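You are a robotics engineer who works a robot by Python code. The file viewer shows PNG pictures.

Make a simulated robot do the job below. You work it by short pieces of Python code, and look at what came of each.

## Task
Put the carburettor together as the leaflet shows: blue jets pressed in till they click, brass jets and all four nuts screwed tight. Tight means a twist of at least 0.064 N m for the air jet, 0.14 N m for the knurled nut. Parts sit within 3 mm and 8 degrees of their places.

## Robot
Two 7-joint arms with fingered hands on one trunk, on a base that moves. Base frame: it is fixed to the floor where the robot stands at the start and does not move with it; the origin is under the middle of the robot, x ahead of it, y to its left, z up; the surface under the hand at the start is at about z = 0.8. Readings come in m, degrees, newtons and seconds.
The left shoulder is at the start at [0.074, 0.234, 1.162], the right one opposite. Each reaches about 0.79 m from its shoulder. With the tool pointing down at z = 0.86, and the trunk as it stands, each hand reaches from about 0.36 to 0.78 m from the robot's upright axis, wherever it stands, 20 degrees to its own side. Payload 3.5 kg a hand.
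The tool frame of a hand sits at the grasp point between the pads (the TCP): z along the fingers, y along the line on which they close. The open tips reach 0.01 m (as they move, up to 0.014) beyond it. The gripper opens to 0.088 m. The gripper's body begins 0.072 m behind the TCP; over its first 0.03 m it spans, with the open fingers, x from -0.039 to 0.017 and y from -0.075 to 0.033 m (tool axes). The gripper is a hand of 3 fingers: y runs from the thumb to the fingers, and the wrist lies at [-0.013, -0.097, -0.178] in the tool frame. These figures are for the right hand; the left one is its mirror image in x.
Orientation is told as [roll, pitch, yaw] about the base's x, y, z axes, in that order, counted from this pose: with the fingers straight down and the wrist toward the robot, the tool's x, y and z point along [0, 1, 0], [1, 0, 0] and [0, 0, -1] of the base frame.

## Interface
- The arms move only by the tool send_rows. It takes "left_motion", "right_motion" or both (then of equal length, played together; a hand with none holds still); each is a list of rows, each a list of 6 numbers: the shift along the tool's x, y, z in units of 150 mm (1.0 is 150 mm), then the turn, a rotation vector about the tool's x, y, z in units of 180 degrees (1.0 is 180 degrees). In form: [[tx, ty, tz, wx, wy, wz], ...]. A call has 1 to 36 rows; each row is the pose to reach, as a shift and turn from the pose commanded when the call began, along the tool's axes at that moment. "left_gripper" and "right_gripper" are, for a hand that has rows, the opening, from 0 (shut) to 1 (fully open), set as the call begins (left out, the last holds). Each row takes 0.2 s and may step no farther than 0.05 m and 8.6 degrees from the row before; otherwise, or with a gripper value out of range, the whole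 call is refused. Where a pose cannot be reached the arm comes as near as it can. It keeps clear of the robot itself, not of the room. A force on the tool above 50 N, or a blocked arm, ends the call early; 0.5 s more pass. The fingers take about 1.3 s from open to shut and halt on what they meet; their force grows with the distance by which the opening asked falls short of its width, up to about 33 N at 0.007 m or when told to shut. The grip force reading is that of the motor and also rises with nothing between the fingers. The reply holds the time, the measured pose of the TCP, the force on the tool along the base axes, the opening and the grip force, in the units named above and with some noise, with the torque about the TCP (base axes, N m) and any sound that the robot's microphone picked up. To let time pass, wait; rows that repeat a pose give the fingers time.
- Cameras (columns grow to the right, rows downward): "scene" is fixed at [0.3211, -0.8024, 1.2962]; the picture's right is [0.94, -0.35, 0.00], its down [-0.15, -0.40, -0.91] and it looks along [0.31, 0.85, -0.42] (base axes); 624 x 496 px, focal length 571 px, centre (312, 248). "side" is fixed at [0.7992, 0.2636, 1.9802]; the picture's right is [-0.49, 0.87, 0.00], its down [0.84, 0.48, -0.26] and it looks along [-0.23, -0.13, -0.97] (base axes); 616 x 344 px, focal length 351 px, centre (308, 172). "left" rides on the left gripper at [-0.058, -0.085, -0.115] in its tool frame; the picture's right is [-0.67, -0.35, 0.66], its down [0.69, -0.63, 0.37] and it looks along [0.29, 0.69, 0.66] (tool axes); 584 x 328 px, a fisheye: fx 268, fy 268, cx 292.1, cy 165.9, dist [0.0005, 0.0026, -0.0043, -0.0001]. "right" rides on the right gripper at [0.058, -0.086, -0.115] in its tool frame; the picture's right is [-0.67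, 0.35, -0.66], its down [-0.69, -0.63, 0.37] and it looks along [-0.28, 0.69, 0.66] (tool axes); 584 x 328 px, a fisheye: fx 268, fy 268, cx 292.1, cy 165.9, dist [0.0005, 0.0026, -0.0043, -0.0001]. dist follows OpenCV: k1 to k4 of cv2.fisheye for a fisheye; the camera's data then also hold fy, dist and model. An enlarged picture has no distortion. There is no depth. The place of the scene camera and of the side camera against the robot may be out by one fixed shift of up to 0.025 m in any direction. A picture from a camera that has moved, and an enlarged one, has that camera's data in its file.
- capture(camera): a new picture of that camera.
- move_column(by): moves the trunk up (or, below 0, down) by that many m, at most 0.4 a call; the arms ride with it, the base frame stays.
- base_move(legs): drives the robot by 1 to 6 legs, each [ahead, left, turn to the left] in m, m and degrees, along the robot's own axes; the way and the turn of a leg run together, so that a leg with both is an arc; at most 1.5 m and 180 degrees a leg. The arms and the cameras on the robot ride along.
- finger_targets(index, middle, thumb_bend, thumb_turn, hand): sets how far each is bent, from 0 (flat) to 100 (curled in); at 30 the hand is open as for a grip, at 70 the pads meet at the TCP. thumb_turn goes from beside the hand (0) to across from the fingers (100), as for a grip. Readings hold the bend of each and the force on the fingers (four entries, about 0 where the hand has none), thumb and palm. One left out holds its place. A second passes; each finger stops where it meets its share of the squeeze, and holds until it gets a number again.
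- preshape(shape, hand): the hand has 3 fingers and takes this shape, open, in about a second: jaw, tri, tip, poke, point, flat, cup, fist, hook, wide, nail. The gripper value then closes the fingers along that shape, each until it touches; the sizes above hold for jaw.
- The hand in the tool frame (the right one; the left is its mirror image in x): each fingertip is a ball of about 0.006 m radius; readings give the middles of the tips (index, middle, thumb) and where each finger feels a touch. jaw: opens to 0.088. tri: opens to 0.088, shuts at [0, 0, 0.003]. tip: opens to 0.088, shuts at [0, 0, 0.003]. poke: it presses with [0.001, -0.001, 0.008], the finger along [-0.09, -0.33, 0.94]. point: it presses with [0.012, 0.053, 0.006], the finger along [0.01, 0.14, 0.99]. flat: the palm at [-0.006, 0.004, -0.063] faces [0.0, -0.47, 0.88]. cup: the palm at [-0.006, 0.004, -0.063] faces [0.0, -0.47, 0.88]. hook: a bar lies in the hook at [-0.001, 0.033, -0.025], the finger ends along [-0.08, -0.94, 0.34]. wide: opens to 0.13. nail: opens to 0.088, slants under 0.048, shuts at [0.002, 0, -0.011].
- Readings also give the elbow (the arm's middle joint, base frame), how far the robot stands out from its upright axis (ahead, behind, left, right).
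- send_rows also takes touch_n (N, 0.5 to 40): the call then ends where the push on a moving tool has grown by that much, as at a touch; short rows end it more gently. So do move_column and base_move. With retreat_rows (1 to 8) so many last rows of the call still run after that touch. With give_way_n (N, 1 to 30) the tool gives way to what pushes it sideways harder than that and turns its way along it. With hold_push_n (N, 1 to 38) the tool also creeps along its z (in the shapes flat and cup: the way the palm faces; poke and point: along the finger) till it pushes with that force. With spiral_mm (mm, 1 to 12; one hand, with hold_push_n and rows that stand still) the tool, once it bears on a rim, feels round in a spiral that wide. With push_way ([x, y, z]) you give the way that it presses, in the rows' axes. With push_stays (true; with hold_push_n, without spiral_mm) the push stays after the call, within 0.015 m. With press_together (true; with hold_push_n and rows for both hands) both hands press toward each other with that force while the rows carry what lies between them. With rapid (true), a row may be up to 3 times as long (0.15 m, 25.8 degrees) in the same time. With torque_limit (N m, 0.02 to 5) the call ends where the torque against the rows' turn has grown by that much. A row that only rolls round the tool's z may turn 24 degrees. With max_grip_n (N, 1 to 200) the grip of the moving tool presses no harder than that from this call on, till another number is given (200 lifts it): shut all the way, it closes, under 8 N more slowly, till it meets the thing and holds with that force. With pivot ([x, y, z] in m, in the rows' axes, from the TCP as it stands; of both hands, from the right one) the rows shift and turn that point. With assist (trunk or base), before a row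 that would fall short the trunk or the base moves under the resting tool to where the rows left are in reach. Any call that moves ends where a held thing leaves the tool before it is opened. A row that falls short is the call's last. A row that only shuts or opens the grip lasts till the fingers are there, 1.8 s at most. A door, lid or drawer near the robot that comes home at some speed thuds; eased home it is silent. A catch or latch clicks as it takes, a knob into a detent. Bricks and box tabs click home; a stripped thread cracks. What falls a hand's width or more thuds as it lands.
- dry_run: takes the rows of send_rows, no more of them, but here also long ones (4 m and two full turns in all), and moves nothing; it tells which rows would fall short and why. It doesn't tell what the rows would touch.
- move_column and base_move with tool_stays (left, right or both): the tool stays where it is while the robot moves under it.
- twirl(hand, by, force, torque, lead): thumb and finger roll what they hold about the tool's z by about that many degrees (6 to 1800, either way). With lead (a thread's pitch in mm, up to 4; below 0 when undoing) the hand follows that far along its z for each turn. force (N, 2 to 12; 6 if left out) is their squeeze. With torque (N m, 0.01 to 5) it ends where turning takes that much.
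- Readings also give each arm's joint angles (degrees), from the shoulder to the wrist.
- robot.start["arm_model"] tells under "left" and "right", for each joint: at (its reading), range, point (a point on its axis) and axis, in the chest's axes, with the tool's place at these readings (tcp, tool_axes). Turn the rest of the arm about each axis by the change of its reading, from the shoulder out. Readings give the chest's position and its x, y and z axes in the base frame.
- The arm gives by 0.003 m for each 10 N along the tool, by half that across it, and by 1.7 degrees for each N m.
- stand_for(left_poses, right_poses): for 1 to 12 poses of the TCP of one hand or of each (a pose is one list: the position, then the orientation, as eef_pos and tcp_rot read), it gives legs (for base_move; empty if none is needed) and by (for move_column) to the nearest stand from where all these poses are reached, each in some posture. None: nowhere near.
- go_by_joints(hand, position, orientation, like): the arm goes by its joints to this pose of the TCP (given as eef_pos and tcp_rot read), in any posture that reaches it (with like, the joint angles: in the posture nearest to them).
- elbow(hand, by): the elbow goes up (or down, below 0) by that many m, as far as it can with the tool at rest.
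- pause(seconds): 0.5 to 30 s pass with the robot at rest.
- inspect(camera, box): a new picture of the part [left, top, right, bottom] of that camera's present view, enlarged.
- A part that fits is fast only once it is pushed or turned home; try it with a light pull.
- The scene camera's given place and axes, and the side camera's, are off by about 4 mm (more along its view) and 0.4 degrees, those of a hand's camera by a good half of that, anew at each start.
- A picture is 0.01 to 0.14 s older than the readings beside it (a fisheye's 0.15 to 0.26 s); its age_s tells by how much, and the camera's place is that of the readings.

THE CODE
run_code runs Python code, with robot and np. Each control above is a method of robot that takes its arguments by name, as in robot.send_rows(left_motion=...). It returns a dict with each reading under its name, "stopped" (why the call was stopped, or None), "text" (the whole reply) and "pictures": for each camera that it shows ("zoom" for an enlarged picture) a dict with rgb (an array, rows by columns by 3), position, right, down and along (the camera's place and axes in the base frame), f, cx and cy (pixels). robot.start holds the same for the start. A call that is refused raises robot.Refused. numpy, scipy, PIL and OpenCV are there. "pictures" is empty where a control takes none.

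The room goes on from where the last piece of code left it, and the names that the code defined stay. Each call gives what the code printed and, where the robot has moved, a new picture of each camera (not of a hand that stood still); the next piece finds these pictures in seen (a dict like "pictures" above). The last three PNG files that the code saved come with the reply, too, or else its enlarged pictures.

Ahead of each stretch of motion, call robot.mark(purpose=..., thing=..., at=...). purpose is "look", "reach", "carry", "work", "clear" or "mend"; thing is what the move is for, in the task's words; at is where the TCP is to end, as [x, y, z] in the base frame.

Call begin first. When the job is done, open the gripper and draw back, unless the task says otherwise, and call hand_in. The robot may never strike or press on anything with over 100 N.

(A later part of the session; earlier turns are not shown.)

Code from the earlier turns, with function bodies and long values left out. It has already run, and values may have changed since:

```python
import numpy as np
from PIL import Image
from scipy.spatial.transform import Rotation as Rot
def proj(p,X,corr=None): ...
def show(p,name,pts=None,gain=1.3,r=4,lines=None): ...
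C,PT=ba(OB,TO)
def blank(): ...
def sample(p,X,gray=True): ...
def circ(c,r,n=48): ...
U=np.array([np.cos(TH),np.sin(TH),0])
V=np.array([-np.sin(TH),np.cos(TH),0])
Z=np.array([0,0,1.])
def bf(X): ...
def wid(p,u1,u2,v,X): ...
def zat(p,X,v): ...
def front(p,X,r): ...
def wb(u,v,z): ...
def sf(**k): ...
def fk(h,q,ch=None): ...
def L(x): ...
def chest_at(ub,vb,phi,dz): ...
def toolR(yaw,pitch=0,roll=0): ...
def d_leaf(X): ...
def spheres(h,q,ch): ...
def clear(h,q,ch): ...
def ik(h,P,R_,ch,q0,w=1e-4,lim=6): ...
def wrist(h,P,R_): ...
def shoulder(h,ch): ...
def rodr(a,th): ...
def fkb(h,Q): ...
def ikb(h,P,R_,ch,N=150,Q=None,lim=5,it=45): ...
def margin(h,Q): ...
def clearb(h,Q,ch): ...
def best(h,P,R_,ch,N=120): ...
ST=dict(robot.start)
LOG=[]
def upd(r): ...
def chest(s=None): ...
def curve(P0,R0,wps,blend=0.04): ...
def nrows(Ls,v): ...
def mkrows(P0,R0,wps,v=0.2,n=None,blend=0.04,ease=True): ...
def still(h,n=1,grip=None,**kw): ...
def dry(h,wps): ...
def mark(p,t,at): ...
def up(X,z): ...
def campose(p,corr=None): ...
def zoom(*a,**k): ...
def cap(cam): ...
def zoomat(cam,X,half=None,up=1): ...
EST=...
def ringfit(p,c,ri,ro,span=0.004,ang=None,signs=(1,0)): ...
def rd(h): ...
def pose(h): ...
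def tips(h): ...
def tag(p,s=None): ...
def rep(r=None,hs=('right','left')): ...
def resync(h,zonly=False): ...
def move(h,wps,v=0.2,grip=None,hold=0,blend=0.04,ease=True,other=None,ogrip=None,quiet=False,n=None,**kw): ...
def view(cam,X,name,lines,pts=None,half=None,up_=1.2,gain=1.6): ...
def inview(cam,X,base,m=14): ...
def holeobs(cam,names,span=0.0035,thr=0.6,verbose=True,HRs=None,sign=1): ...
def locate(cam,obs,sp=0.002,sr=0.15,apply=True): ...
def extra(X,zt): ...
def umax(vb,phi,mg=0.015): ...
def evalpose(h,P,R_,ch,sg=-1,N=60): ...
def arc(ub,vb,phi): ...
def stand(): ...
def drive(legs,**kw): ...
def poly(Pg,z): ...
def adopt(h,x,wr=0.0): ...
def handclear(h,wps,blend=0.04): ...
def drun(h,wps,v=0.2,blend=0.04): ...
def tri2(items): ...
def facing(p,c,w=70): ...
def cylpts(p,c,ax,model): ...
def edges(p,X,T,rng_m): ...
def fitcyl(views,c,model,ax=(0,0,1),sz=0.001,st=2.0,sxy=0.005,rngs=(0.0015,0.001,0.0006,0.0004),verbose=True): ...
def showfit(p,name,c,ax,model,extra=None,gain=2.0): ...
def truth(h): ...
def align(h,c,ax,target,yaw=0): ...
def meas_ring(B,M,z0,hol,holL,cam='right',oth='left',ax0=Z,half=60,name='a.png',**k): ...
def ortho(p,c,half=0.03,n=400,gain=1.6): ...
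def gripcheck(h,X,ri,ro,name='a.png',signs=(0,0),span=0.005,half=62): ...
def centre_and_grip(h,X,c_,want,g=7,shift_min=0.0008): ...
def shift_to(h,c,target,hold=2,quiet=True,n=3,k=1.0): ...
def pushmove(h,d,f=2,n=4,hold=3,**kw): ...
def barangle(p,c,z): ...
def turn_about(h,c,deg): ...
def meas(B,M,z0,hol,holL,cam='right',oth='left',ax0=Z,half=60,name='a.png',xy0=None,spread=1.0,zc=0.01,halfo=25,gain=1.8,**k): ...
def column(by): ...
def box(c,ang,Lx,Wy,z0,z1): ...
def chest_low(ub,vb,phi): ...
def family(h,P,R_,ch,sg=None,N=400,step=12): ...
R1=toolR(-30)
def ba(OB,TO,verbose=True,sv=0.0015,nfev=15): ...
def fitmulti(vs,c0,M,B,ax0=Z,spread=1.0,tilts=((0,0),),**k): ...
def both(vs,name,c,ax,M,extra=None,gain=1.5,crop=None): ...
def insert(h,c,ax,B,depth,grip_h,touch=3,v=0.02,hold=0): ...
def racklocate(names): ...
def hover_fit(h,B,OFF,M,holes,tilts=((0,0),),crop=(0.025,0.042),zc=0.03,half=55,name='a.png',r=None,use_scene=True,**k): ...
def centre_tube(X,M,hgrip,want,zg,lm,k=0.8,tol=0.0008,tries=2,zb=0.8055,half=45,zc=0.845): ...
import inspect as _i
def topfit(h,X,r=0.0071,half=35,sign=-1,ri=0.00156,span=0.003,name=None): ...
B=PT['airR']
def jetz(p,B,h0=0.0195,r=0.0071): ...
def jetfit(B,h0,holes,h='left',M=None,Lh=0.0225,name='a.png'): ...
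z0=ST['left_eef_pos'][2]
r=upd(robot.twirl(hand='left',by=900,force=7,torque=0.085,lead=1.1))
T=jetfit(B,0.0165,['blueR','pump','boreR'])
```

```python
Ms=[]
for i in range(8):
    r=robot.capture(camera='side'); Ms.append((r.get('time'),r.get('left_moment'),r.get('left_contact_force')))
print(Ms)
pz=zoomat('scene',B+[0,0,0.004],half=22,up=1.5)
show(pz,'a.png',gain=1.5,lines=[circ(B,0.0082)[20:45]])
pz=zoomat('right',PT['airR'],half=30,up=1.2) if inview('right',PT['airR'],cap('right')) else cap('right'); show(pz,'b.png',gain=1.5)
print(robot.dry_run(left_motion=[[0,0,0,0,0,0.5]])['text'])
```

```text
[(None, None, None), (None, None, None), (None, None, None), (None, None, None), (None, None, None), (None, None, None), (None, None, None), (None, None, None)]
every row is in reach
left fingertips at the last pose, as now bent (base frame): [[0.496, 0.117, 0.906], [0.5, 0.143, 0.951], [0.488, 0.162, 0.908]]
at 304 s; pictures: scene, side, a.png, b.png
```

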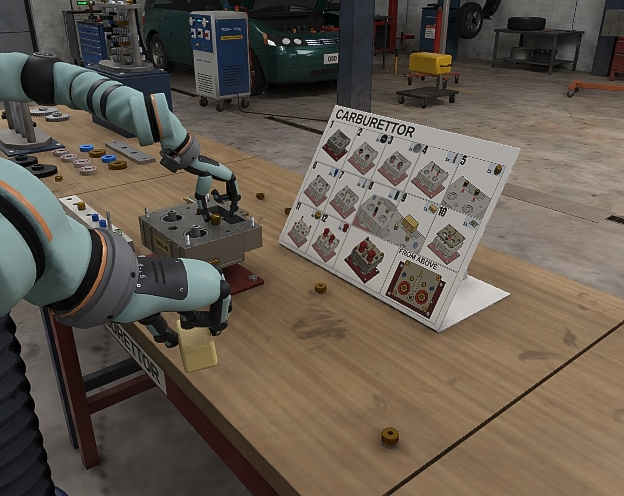

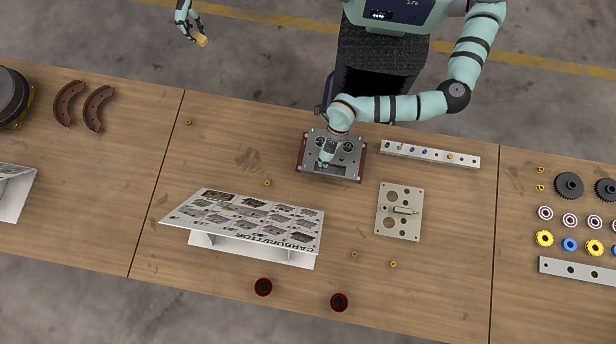

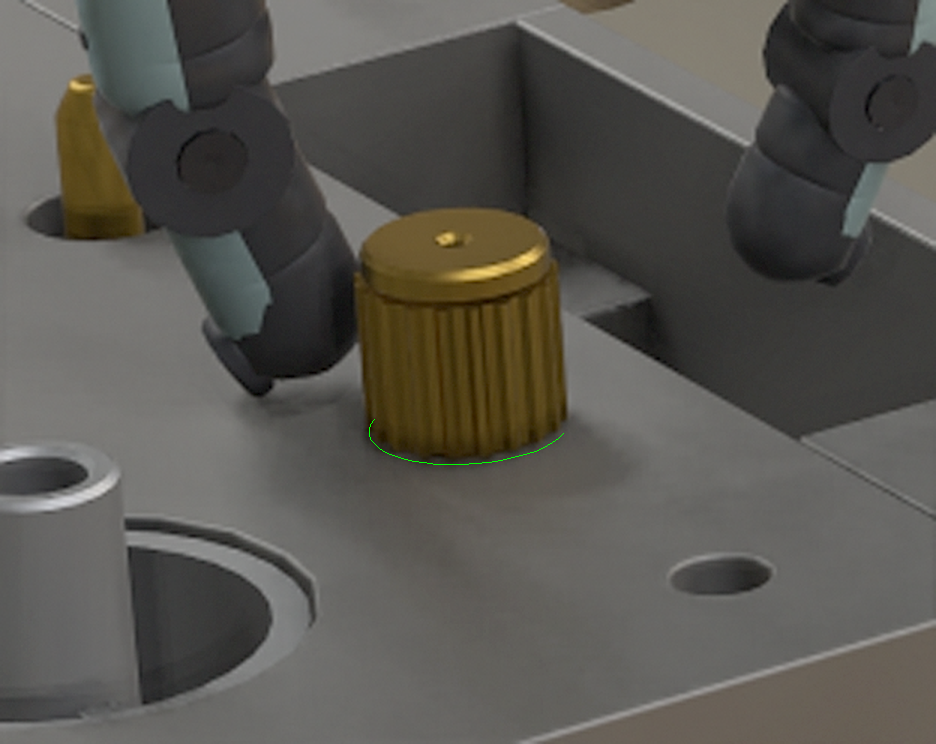

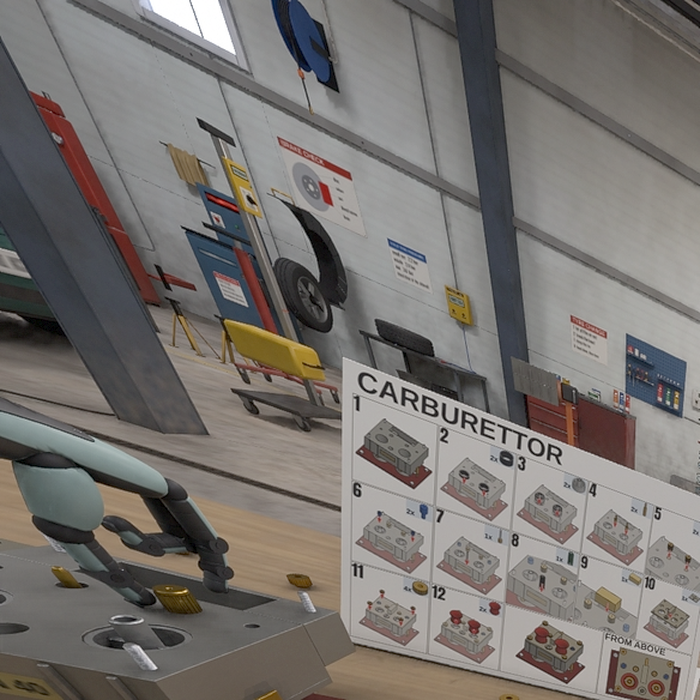

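```python
mz=np.array([l['right_moment'] for l in LOG[-60:] if 'right_moment' in l]); print(mz.std(0),mz.mean(0))
P=truth('left'); EST['left']=(P,pose('left')[1]); R3=toolR(-10)
G=up(T,T[2]-0.004)-R3@np.array([0.0018,0,0])
mark('mend','brass air jet',G)
r=move('left',[(up(P,0.93),pose('left')[1],0.006),(up(G,0.936),R3)],v=0.06)
r=upd(robot.preshape(shape='jaw',hand='left')); rep(r,('left',))
o=holeobs('left',['blueR','pump','boreR'],span=0.005,verbose=False); print(list(o)); x=locate('left',o,sr=0.08)
print(bf(truth('left')-G)*1000); blank()
```

```text
[0.0226 0.0203 0.0198] [ 0.0035 -0.0005 -0.0022]
  > right_touch: [[0.0004, 0.0118, 0.0032], -, [-0.0005, -0.016, 0.0029]]
  > stops so far: 1
L t=305.8 est [ 0.496  -0.0424  0.936 ] rd-est [ 0.5  2.6 -2.7] [0.2 0.1 0.1] F [0.3, 0.5, -0.5] M [-0.01, 0.0, -0.02] open 0.0305 gf 0.0 ff [0.0, 0.0, 0.1, 0.1, 0.1, 0.1] q [ 96  10 -77  76  77 -91 106] elz 1.14
  > right_touch: [[0.0001, 0.012, 0.0025], -, [0.0008, -0.0157, 0.0031]]
  > stops so far: 1
L t=306.7 est [ 0.496  -0.0424  0.936 ] rd-est [ 0.6  2.9 -2.7] [0.2 0.1 0.1] F [0.3, -0.7, -0.8] M [0.0, -0.01, 0.0] open 0.0806 gf 0.0 ff [0.1, 0.1, 0.0, 0.0, 0.0, 0.0] q [ 96  10 -77  76  77 -91 106] elz 1.14
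['blueR', 'boreR']
  locate left dpos(bench) [-0.47  0.38 -0.64] drot [0.02 0.01 0.08] res mm 0.13
[-0.4707  0.3811 21.2049]
at 307 s; pictures: scene, left, side, z.png
```

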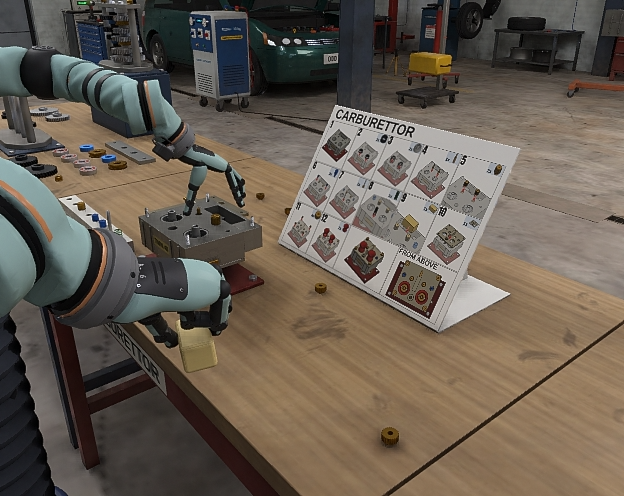

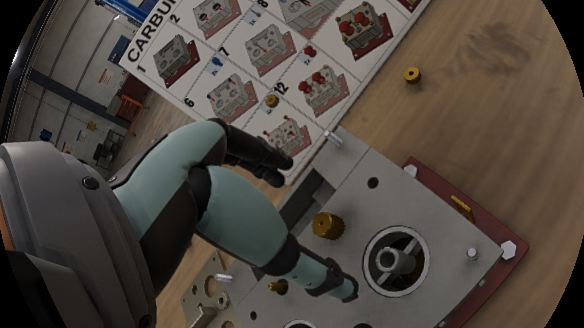

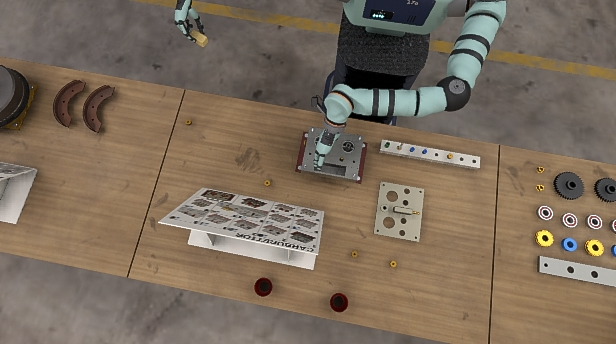

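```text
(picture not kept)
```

```python
P=truth('left'); EST['left']=(P,R3)
r=move('left',[(up(P+(G-P)*0.7,0.928),R3,0.002),(up(P+(G-P)*0.7,G[2]),R3)],n=6,grip=0.028,hold=2)
T=jetfit(B,0.0166,['blueR','pump','boreR']); print(ST['left_fingertips'])
```

```text
> left_mean force: [-0.34, 0.22, 0.0]
  > right_touch: [[0.0007, 0.0116, 0.0029], -, [-0.0002, -0.0169, 0.003]]
  > stops so far: 1
L t=308.7 est [ 0.4958 -0.0423  0.9142] rd-est [ 0.3 -0.5 -0.8] [0.2 0.1 0.1] F [-0.4, -0.6, -0.7] M [-0.02, -0.05, -0.02] open 0.0286 gf 0.1 ff [0.1, 0.0, 0.0, 0.0, 0.1, 0.0] q [ 95  10 -79  75  75 -88 106] elz 1.13
['blueR', 'boreR']
  locate left dpos(bench) [-0.29 -0.76  0.7 ] drot [0.02 0.   0.04] res mm 0.07
  score 218 top-hole [ 0.2   0.4  16.46] top in tool [ 2.9  0.4 -3.1]
[[-0.0051, 0.0206, 0.0029], [0.0088, 0.0203, 0.0025], [-0.0005, -0.0195, 0.0015]]
at 309 s; pictures: scene, right, left, side, a.png
```

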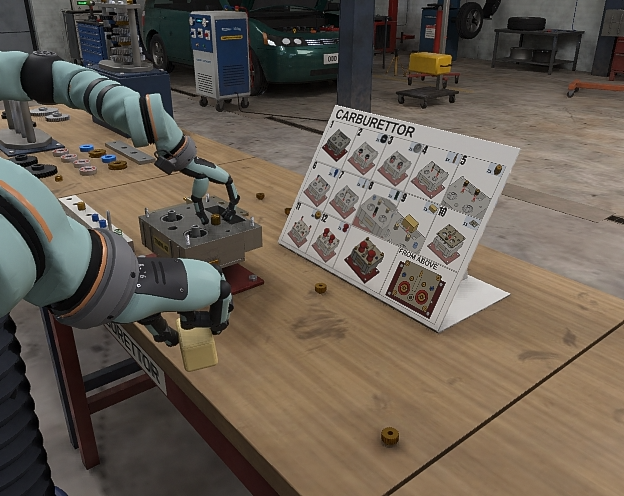

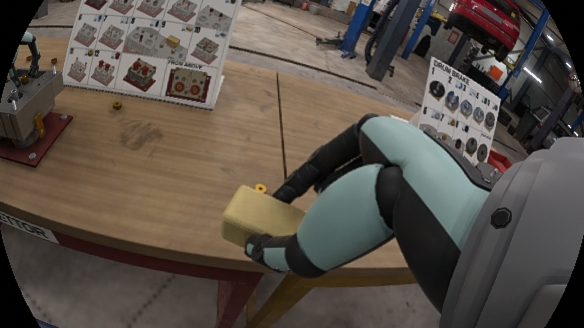

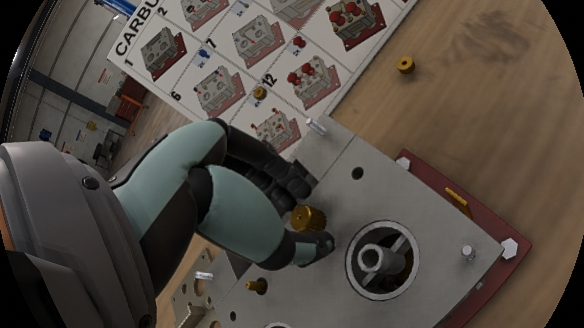

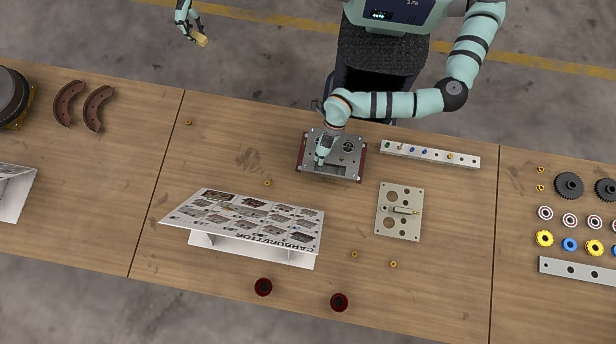

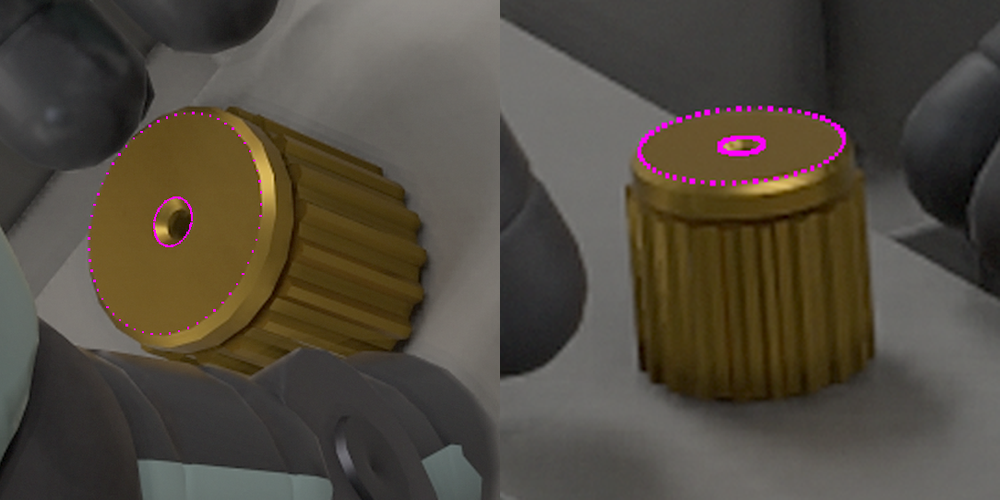

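```python
def wturn(h,axis_pt,deg,step,tl=None,lead=0.0,hold=0,**kw):
    """turn the hand clockwise (seen from above) about the vertical through axis_pt"""
    P,R_=pose(h); n=int(np.ceil(abs(deg)/step)); rows=[]; c0=up(axis_pt,P[2])
    def at(a):
        Q=Rot.from_rotvec(-Z*np.radians(a)); return c0+Q.apply(P-c0)-Z*lead*a/360,Q.as_matrix()@R_
    for i in range(1,n+1):
        Pi,Ri=at(deg*i/n); rows.append(L(np.r_[R_.T@(Pi-P)/0.15,Rot.from_matrix(R_.T@Ri).as_rotvec()/np.pi]))
    rows+=[rows[-1]]*hold
    y0=ST[h+'_tcp_rot'][2]
    if tl: kw['torque_limit']=tl
    r=upd(robot.send_rows(**{h+'_motion':rows},**kw))
    a=deg if not r['stopped'] else -((ST[h+'_tcp_rot'][2]-y0+180)%360-180)
    EST[h]=at(a); rep(r,(h,)); print('  turned',round(a,1)); return r
def mom(h,n=4):
    out=[ST[h+'_moment']]
    for i in range(n):
        r=upd(robot.pause(seconds=0.5)); out.append(r[h+'_moment'])
    out=np.array(out); print('  Mz',out[:,2],'mean',out.mean(0).round(3),'F',r.get(h+'_mean force')); return out[:,2].mean()
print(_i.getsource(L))
P=truth('left'); EST['left']=(P,R3); AX=up(B+(T-B)*0.5,T[2])
G=up(AX,T[2]-0.004)-R3@np.array([0.0018,0,0])
r=move('left',[(P+(G-P)*[0.7,0.7,1],R3)],n=2,grip=0,hold=5,max_grip_n=10)
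k0=zoomat('scene',B+[0,0,0.008],half=22,up=1.0)
print(ST['left_fingertips'])
if ST['left_gripper_force']>7:
    mark('work','brass air jet',pose('left')[0])
    r=wturn('left',AX,60,2.5,tl=0.08)
    print(r['text'][-400:]); print(ST['left_fingertips'])
k1=zoomat('scene',B+[0,0,0.008],half=22,up=1.0)
Image.fromarray((255*(np.hstack([k0['rgb'],k1['rgb']])/255.)**(1/1.5)).astype(np.uint8)).save('a.png')
```

```text
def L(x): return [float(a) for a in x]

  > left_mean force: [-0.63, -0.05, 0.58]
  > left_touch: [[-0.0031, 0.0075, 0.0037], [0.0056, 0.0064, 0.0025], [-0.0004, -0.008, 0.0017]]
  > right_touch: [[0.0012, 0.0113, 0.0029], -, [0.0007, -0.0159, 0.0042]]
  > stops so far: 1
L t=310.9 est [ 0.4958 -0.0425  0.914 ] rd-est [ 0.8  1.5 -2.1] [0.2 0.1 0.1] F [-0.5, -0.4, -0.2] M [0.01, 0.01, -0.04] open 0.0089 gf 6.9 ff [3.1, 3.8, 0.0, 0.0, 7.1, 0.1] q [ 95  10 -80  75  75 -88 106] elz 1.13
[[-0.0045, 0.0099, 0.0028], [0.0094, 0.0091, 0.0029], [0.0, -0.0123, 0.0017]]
at 311 s; pictures: scene, left, side, a.png
```

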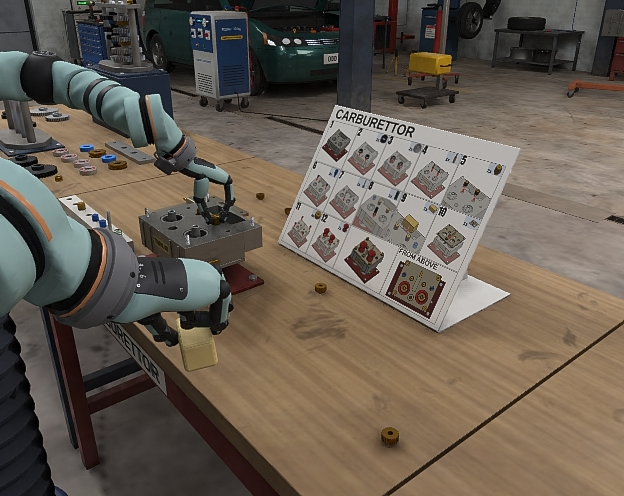

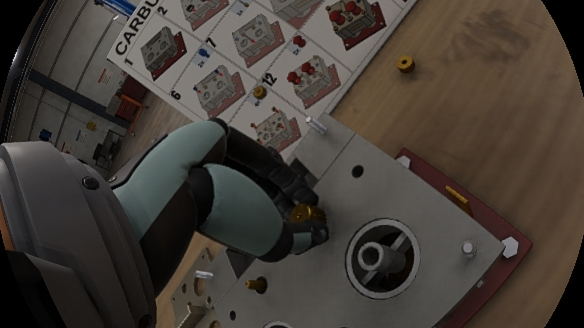

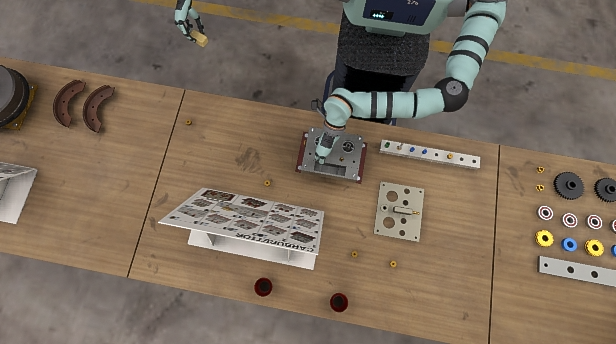

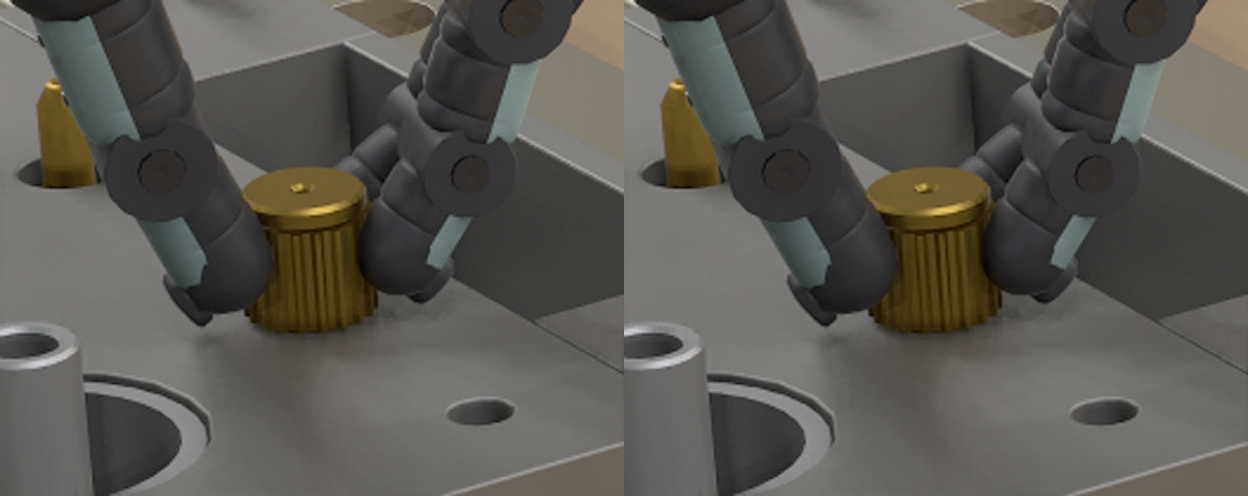

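```python
mark('work','brass air jet',pose('left')[0])
r=wturn('left',AX,60,2.5,tl=0.08)
print(r['text'][-300:]); print(ST['left_fingertips'])
k1=zoomat('scene',B+[0,0,0.008],half=22,up=1.0)
Image.fromarray((255*(np.hstack([k0['rgb'],k1['rgb']])/255.)**(1/1.5)).astype(np.uint8)).save('a.png')
```

```text
> left_touch: [[-0.0035, 0.0071, 0.0027], [0.0068, 0.0056, 0.0049], [0.0002, -0.0065, 0.0016]]
  > right_touch: [[0.0011, 0.0125, 0.0034], -, [0.0007, -0.0159, 0.0027]]
  > stops so far: 1
L t=316.2 est [ 0.4943 -0.0411  0.914 ] rd-est [ 0.4  0.5 -1.6] [-0.1 -0.2 -0.1] F [2.1, -1.1, -0.8] M [-0.02, -0.02, 0.04] open 0.0101 gf 7.3 ff [4.2, 6.3, 0.1, 0.1, 6.0, 0.0] q [ 86  16 -69  71  95 -61  15] elz 1.1
  turned 60
 of: [40.0, -110.0]
trunk travel left (down, up): [-0.227, 0.228]
robot x, y, heading: [-0.056, 0.0874, 20.3]
stands out: [0.549, 0.233, 0.299, 0.688]
chest position: [-0.0402, 0.0879, 1.1502]
chest axes: [[0.9294, 0.3415, -0.1397], [-0.3446, 0.9388, 0.0023], [0.1319, 0.046, 0.9902]]
stops so far: 1
[[-0.0045, 0.0099, 0.0028], [0.0101, 0.0077, 0.0033], [-0.0005, -0.011, 0.0015]]
at 316 s; pictures: scene, left, side, a.png
```

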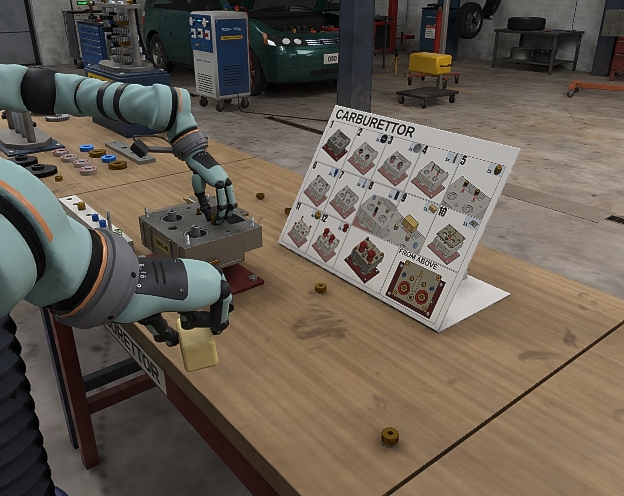

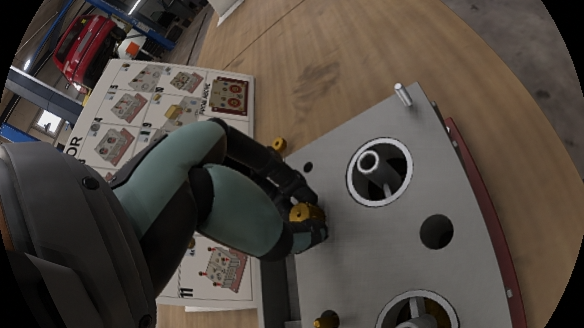

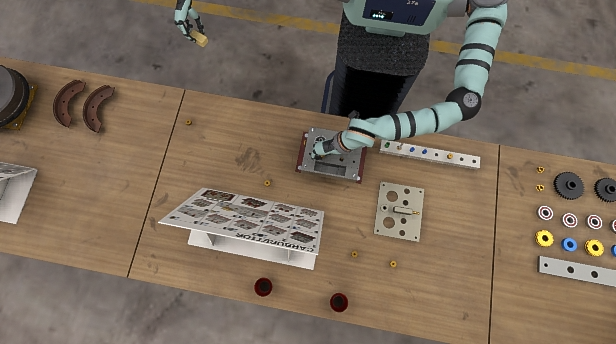

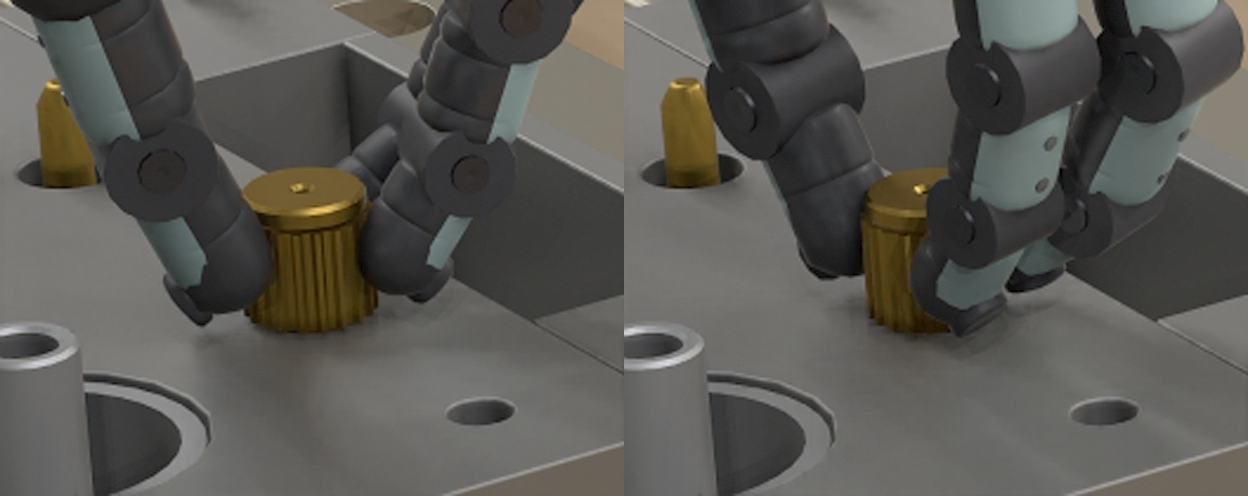

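```python
m=mom('left',4)
pz=zoomat('left',B+[0,0,0.012],half=32,up=1.2); show(pz,'a.png',gain=1.6)
print(ST['left_gripper_force'],ST['left_finger forces'])
```

```text
Mz [0.04 0.01 0.02 0.02 0.03] mean [ 0.002 -0.004  0.024] F [1.24, -1.23, 0.05]
6.9 [4.1, 6.1, 0.1, 0.0, 6.0, 0.0]
at 318 s; pictures: scene, side, a.png
```

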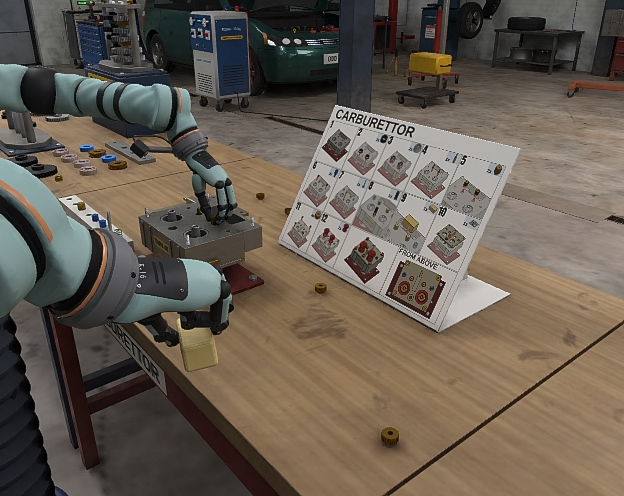

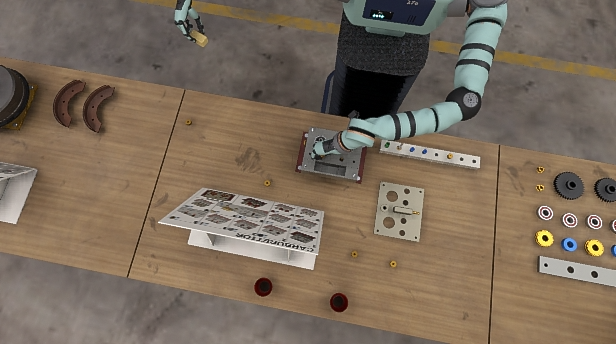

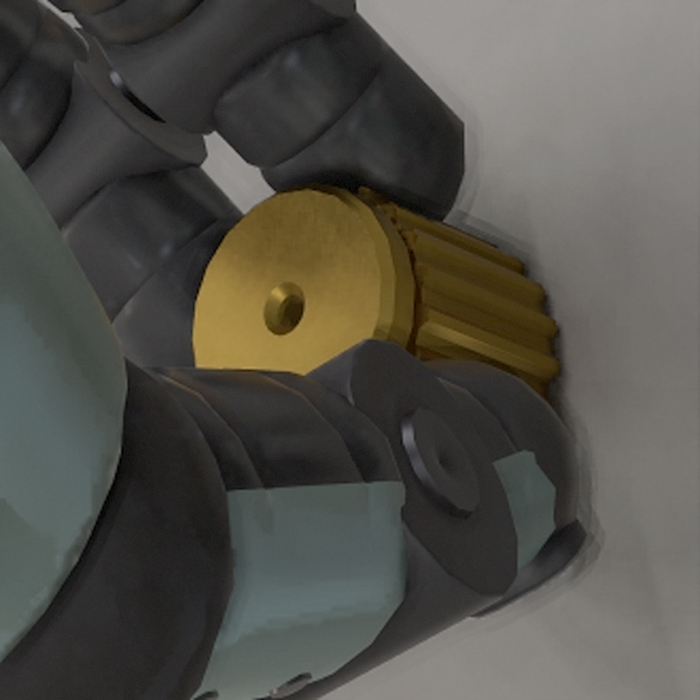

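```python
h0=pz; k0=zoomat('scene',B+[0,0,0.008],half=22,up=1.0)
r=wturn('left',AX,37,2.5,tl=0.06,hold=2,lead=0.001)
k1=zoomat('scene',B+[0,0,0.008],half=22,up=1.0)
h1=zoomat('left',B+[0,0,0.012],half=32,up=1.2)
def side_by(ps,name,gain=1.6): Image.fromarray((255*(np.hstack([p['rgb'] for p in ps])/255.)**(1/gain)).astype(np.uint8)).save(name)
side_by([k0,k1],'a.png'); side_by([h0,h1],'b.png')
```

```text
> left_mean force: [0.52, -0.69, -0.13]
  > left_touch: [[-0.003, 0.0069, 0.0032], [0.0055, 0.0064, 0.0041], [0.0007, -0.007, 0.0026]]
  > right_touch: [[0.0003, 0.0132, 0.0026], -, [0.0005, -0.0144, 0.003]]
  > stops so far: 1
L t=321.7 est [ 0.4943 -0.0398  0.9139] rd-est [ 0.1  1.  -2.2] [-0.1  0.1 -0.1] F [0.1, -1.1, -0.7] M [0.01, 0.02, 0.01] open 0.0092 gf 7.0 ff [3.8, 6.3, 0.1, 0.0, 6.1, 0.0] q [ 87   4 -56  42 123 -86 -37] elz 1.09
  turned 37
at 322 s; pictures: scene, left, side, a.png, b.png
```

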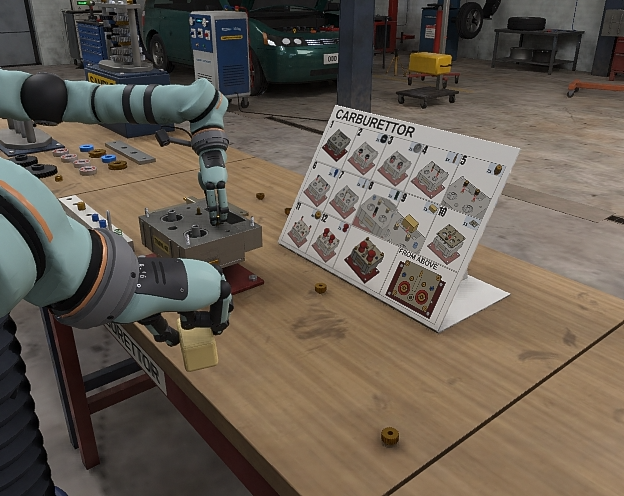

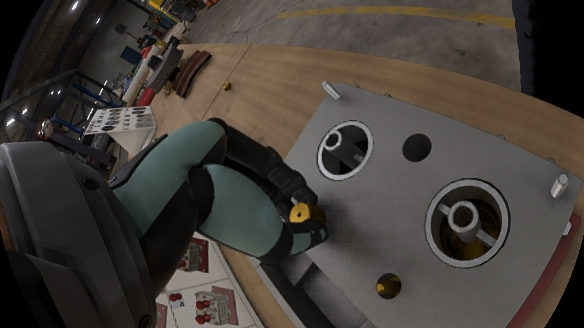

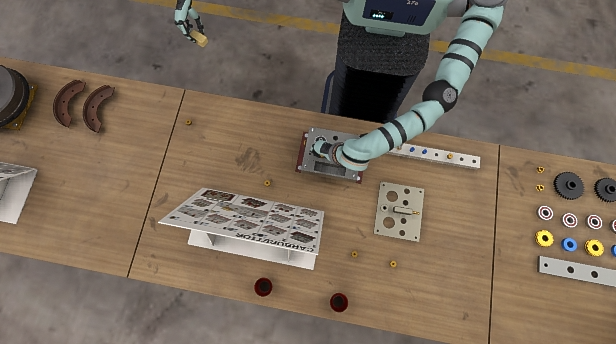

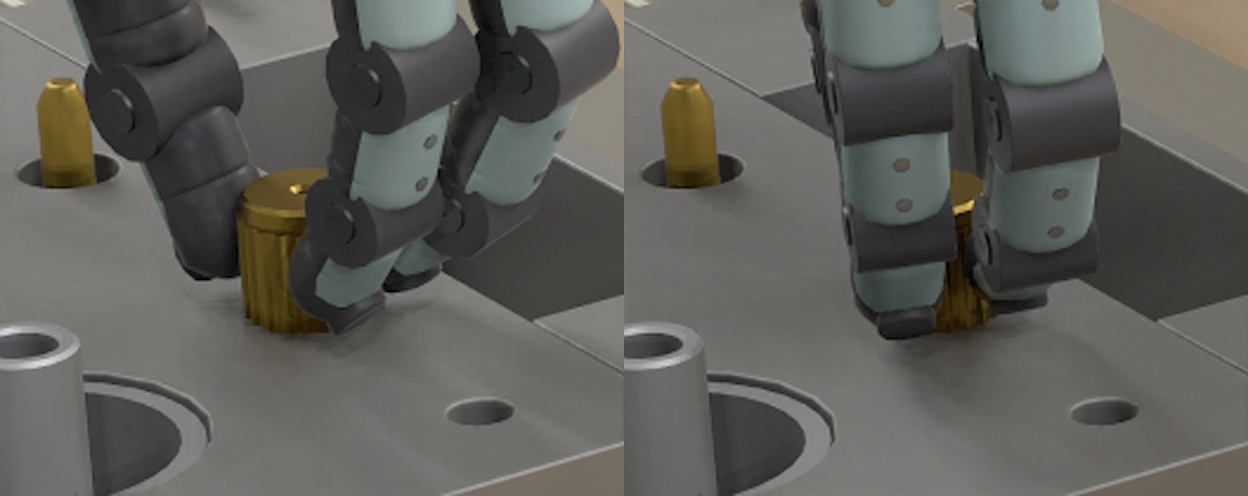

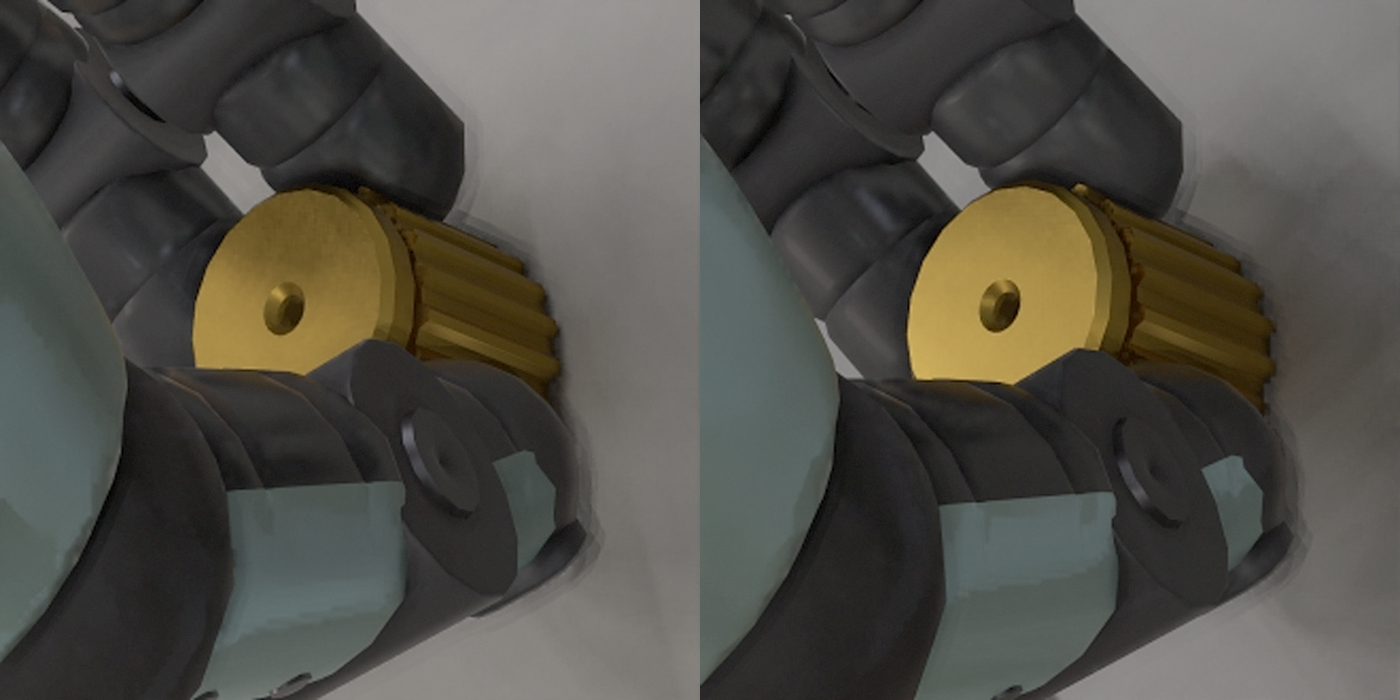

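```python
def yawof(h): 
    y=pose(h)[1][:,1]; return np.degrees(np.arctan2(y@V,y@U))
def backswing(h,AX,deg,op=0.026,step=15,dz=0.0,wait=2,hold=0,off=None):
    P,R_=pose(h); n=int(np.ceil(abs(deg)/step))+1; c0=up(AX,P[2]); rows=[[0.]*6]*wait
    for i in range(1,n+1):
        s=i/n; s=s-np.sin(2*np.pi*s)/(2*np.pi)*0.4
        Q=Rot.from_rotvec(Z*np.radians(deg*s)); Pi=c0+Q.apply(P-c0)+(Z*dz+(0 if off is None else off))*s; Ri=Q.as_matrix()@R_
        rows.append(L(np.r_[R_.T@(Pi-P)/0.15,Rot.from_rotvec(R_.T@Z*np.radians(deg*s)).as_rotvec()/np.pi]))
    r=upd(robot.send_rows(**{h+'_motion':rows+[rows[-1]]*hold,h+'_gripper':op/0.088})); EST[h]=(Pi,Ri)
    if r['stopped']: rep(r,(h,))
    return r
print(yawof('left'))
r=backswing('left',AX,120,hold=2); rep(r,('left',))
T=jetfit(B,0.0163,['blueR','pump','boreR','blueL'])
```

```text
-107.0
  > left_mean force: [0.33, 0.59, 0.06]
  > right_touch: [[-0.0004, 0.0125, 0.003], -, [-0.0003, -0.0151, 0.0025]]
  > stops so far: 1
L t=325.6 est [ 0.4967 -0.0425  0.9139] rd-est [ 0.6  1.3 -2.2] [-0.1  0.2 -0. ] F [1.2, 0.2, -0.9] M [-0.02, -0.02, 0.02] open 0.0255 gf 0.0 ff [0.1, 0.0, 0.1, 0.1, 0.0, 0.1] q [  99    3  -83   66   85 -102  131] elz 1.14
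['blueR', 'boreR', 'blueL']
  locate left dpos(bench) [-0.27  0.43 -0.12] drot [ 0.05 -0.12  0.02] res mm 0.13
  score 213 top-hole [ 0.11  0.35 16.24] top in tool [ 1.7  0.3 -4. ]
at 326 s; pictures: scene, left, side, a.png
```

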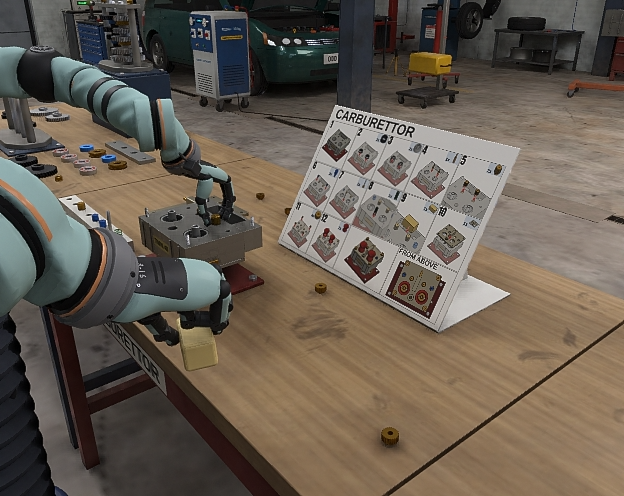

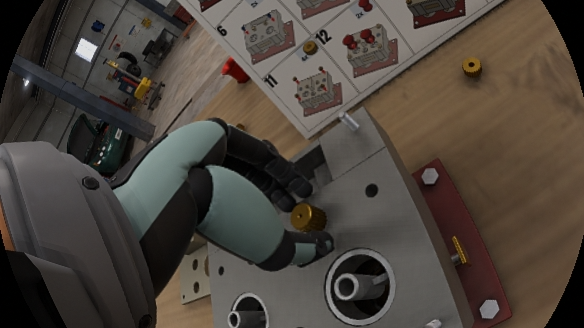

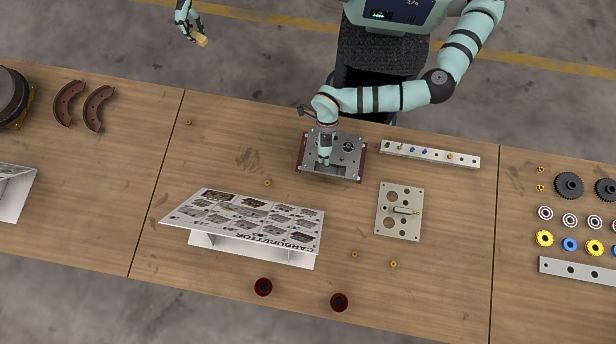

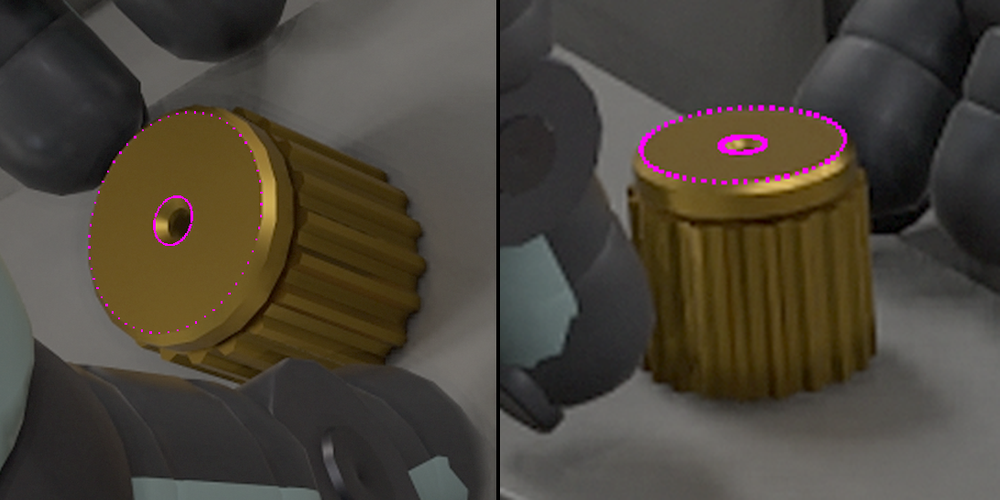

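```python
r=still('left',5,grip=0,max_grip_n=12)
h0=zoomat('left',B+[0,0,0.012],half=32,up=1.2)
r=wturn('left',AX,108,3,tl=0.08,lead=0.001)
h1=zoomat('left',B+[0,0,0.012],half=32,up=1.2); side_by([h0,h1],'b.png')
```

```text
> left_mean force: [0.75, 0.12, 0.26]
  > left_touch: [[-0.0052, 0.0052, 0.0039], [0.0061, 0.0059, 0.0032], [0.001, -0.0073, 0.0017]]
  > right_touch: [[-0.0006, 0.0133, 0.0034], -, [-0.0002, -0.0147, 0.0033]]
  > stops so far: 1
L t=327.7 est [ 0.4967 -0.0425  0.9139] rd-est [ 0.7  1.1 -2.4] [-0.1  0.1 -0. ] F [0.9, 0.1, -0.9] M [-0.01, -0.05, 0.01] open 0.0068 gf 10.5 ff [6.8, 2.3, 0.1, 0.0, 7.8, 0.1] q [  99    3  -83   66   85 -102  131] elz 1.14
  > left_touch: [[-0.0037, 0.0053, 0.0028], [0.0068, 0.0064, 0.0042], [-0.0006, -0.0068, 0.0017]]
  > right_touch: [[0.0001, 0.0126, 0.0027], -, [-0.0005, -0.0157, 0.003]]
  > stops so far: 1
L t=335.4 est [ 0.4942 -0.0402  0.9136] rd-est [-0.5  0.4 -2.3] [-0.3  0.1  0.1] F [-2.9, -2.5, -0.7] M [-0.02, 0.0, 0.08] open 0.0075 gf 12.4 ff [8.0, 7.3, 0.0, 0.0, 10.9, 0.0] q [ 86  10 -61  54 117 -74 -23] elz 1.09
  turned 108
at 335 s; pictures: scene, left, side, b.png
```

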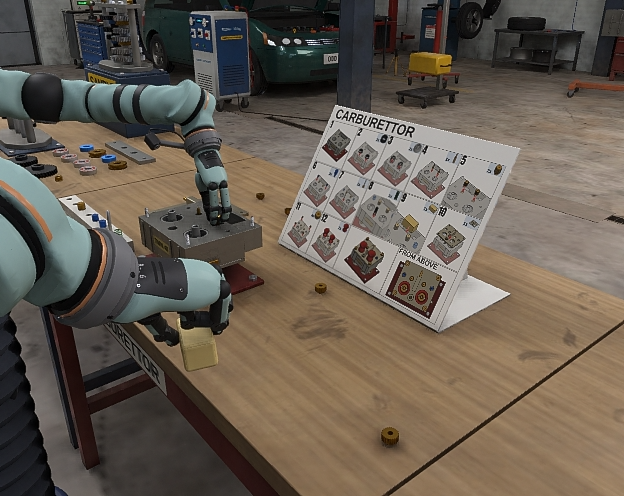

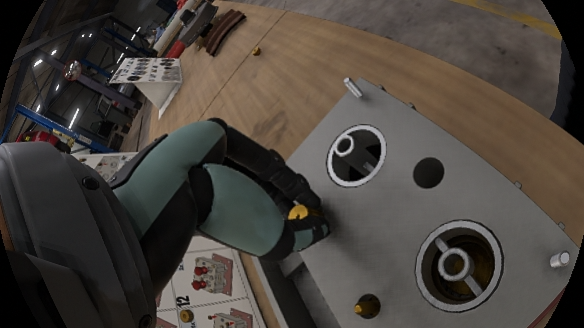

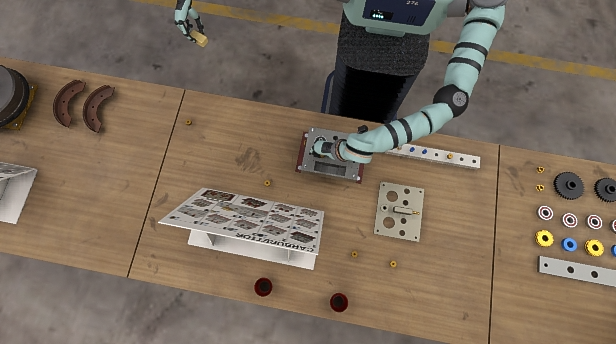

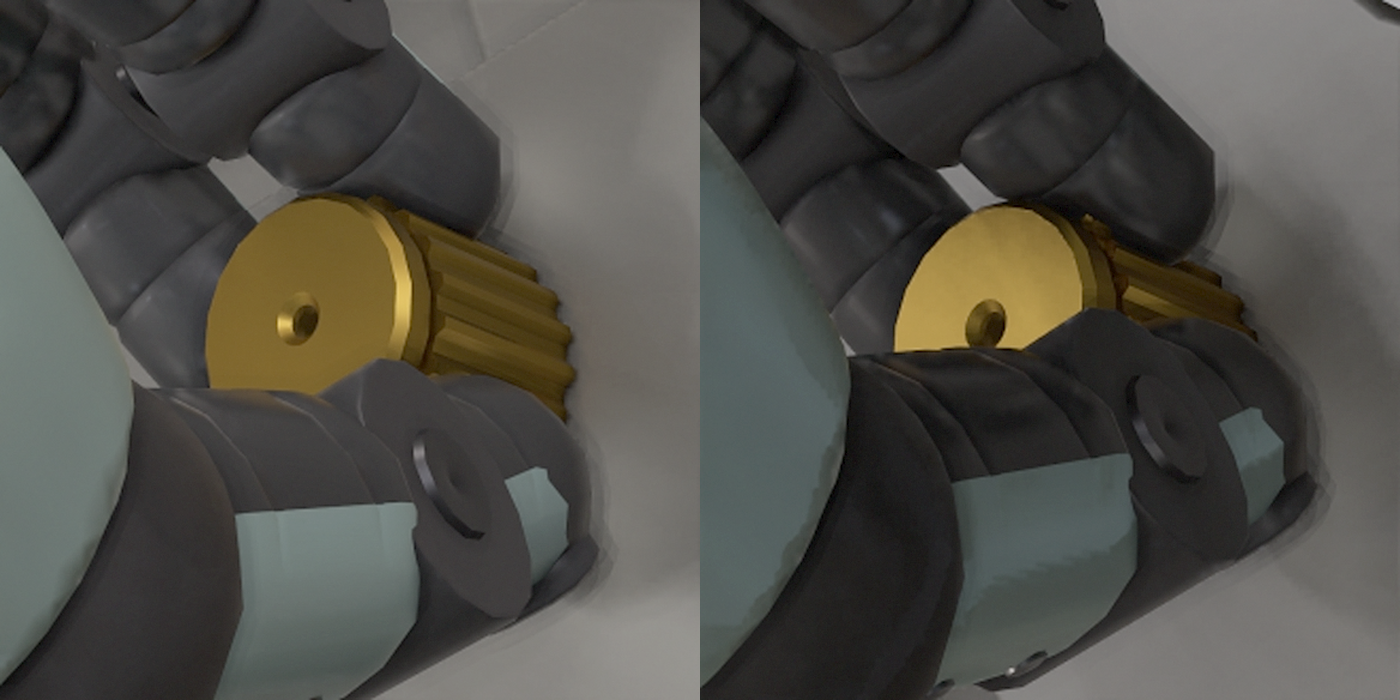

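```python
m=mom('left',5); print(ST['left_fingertips'], yawof('left'), ST["left joints allow a turn about the tool's z of"])
```

```text
Mz [0.08 0.05 0.06 0.09 0.03 0.04] mean [-0.025  0.002  0.058] F [-5.47, -3.44, -0.05]
[[-0.004, 0.0073, 0.0033], [0.0103, 0.0097, 0.0041], [-0.0006, -0.0105, 0.0023]] -95.0 [20.0, -130.0]
at 338 s; pictures: scene, side
```

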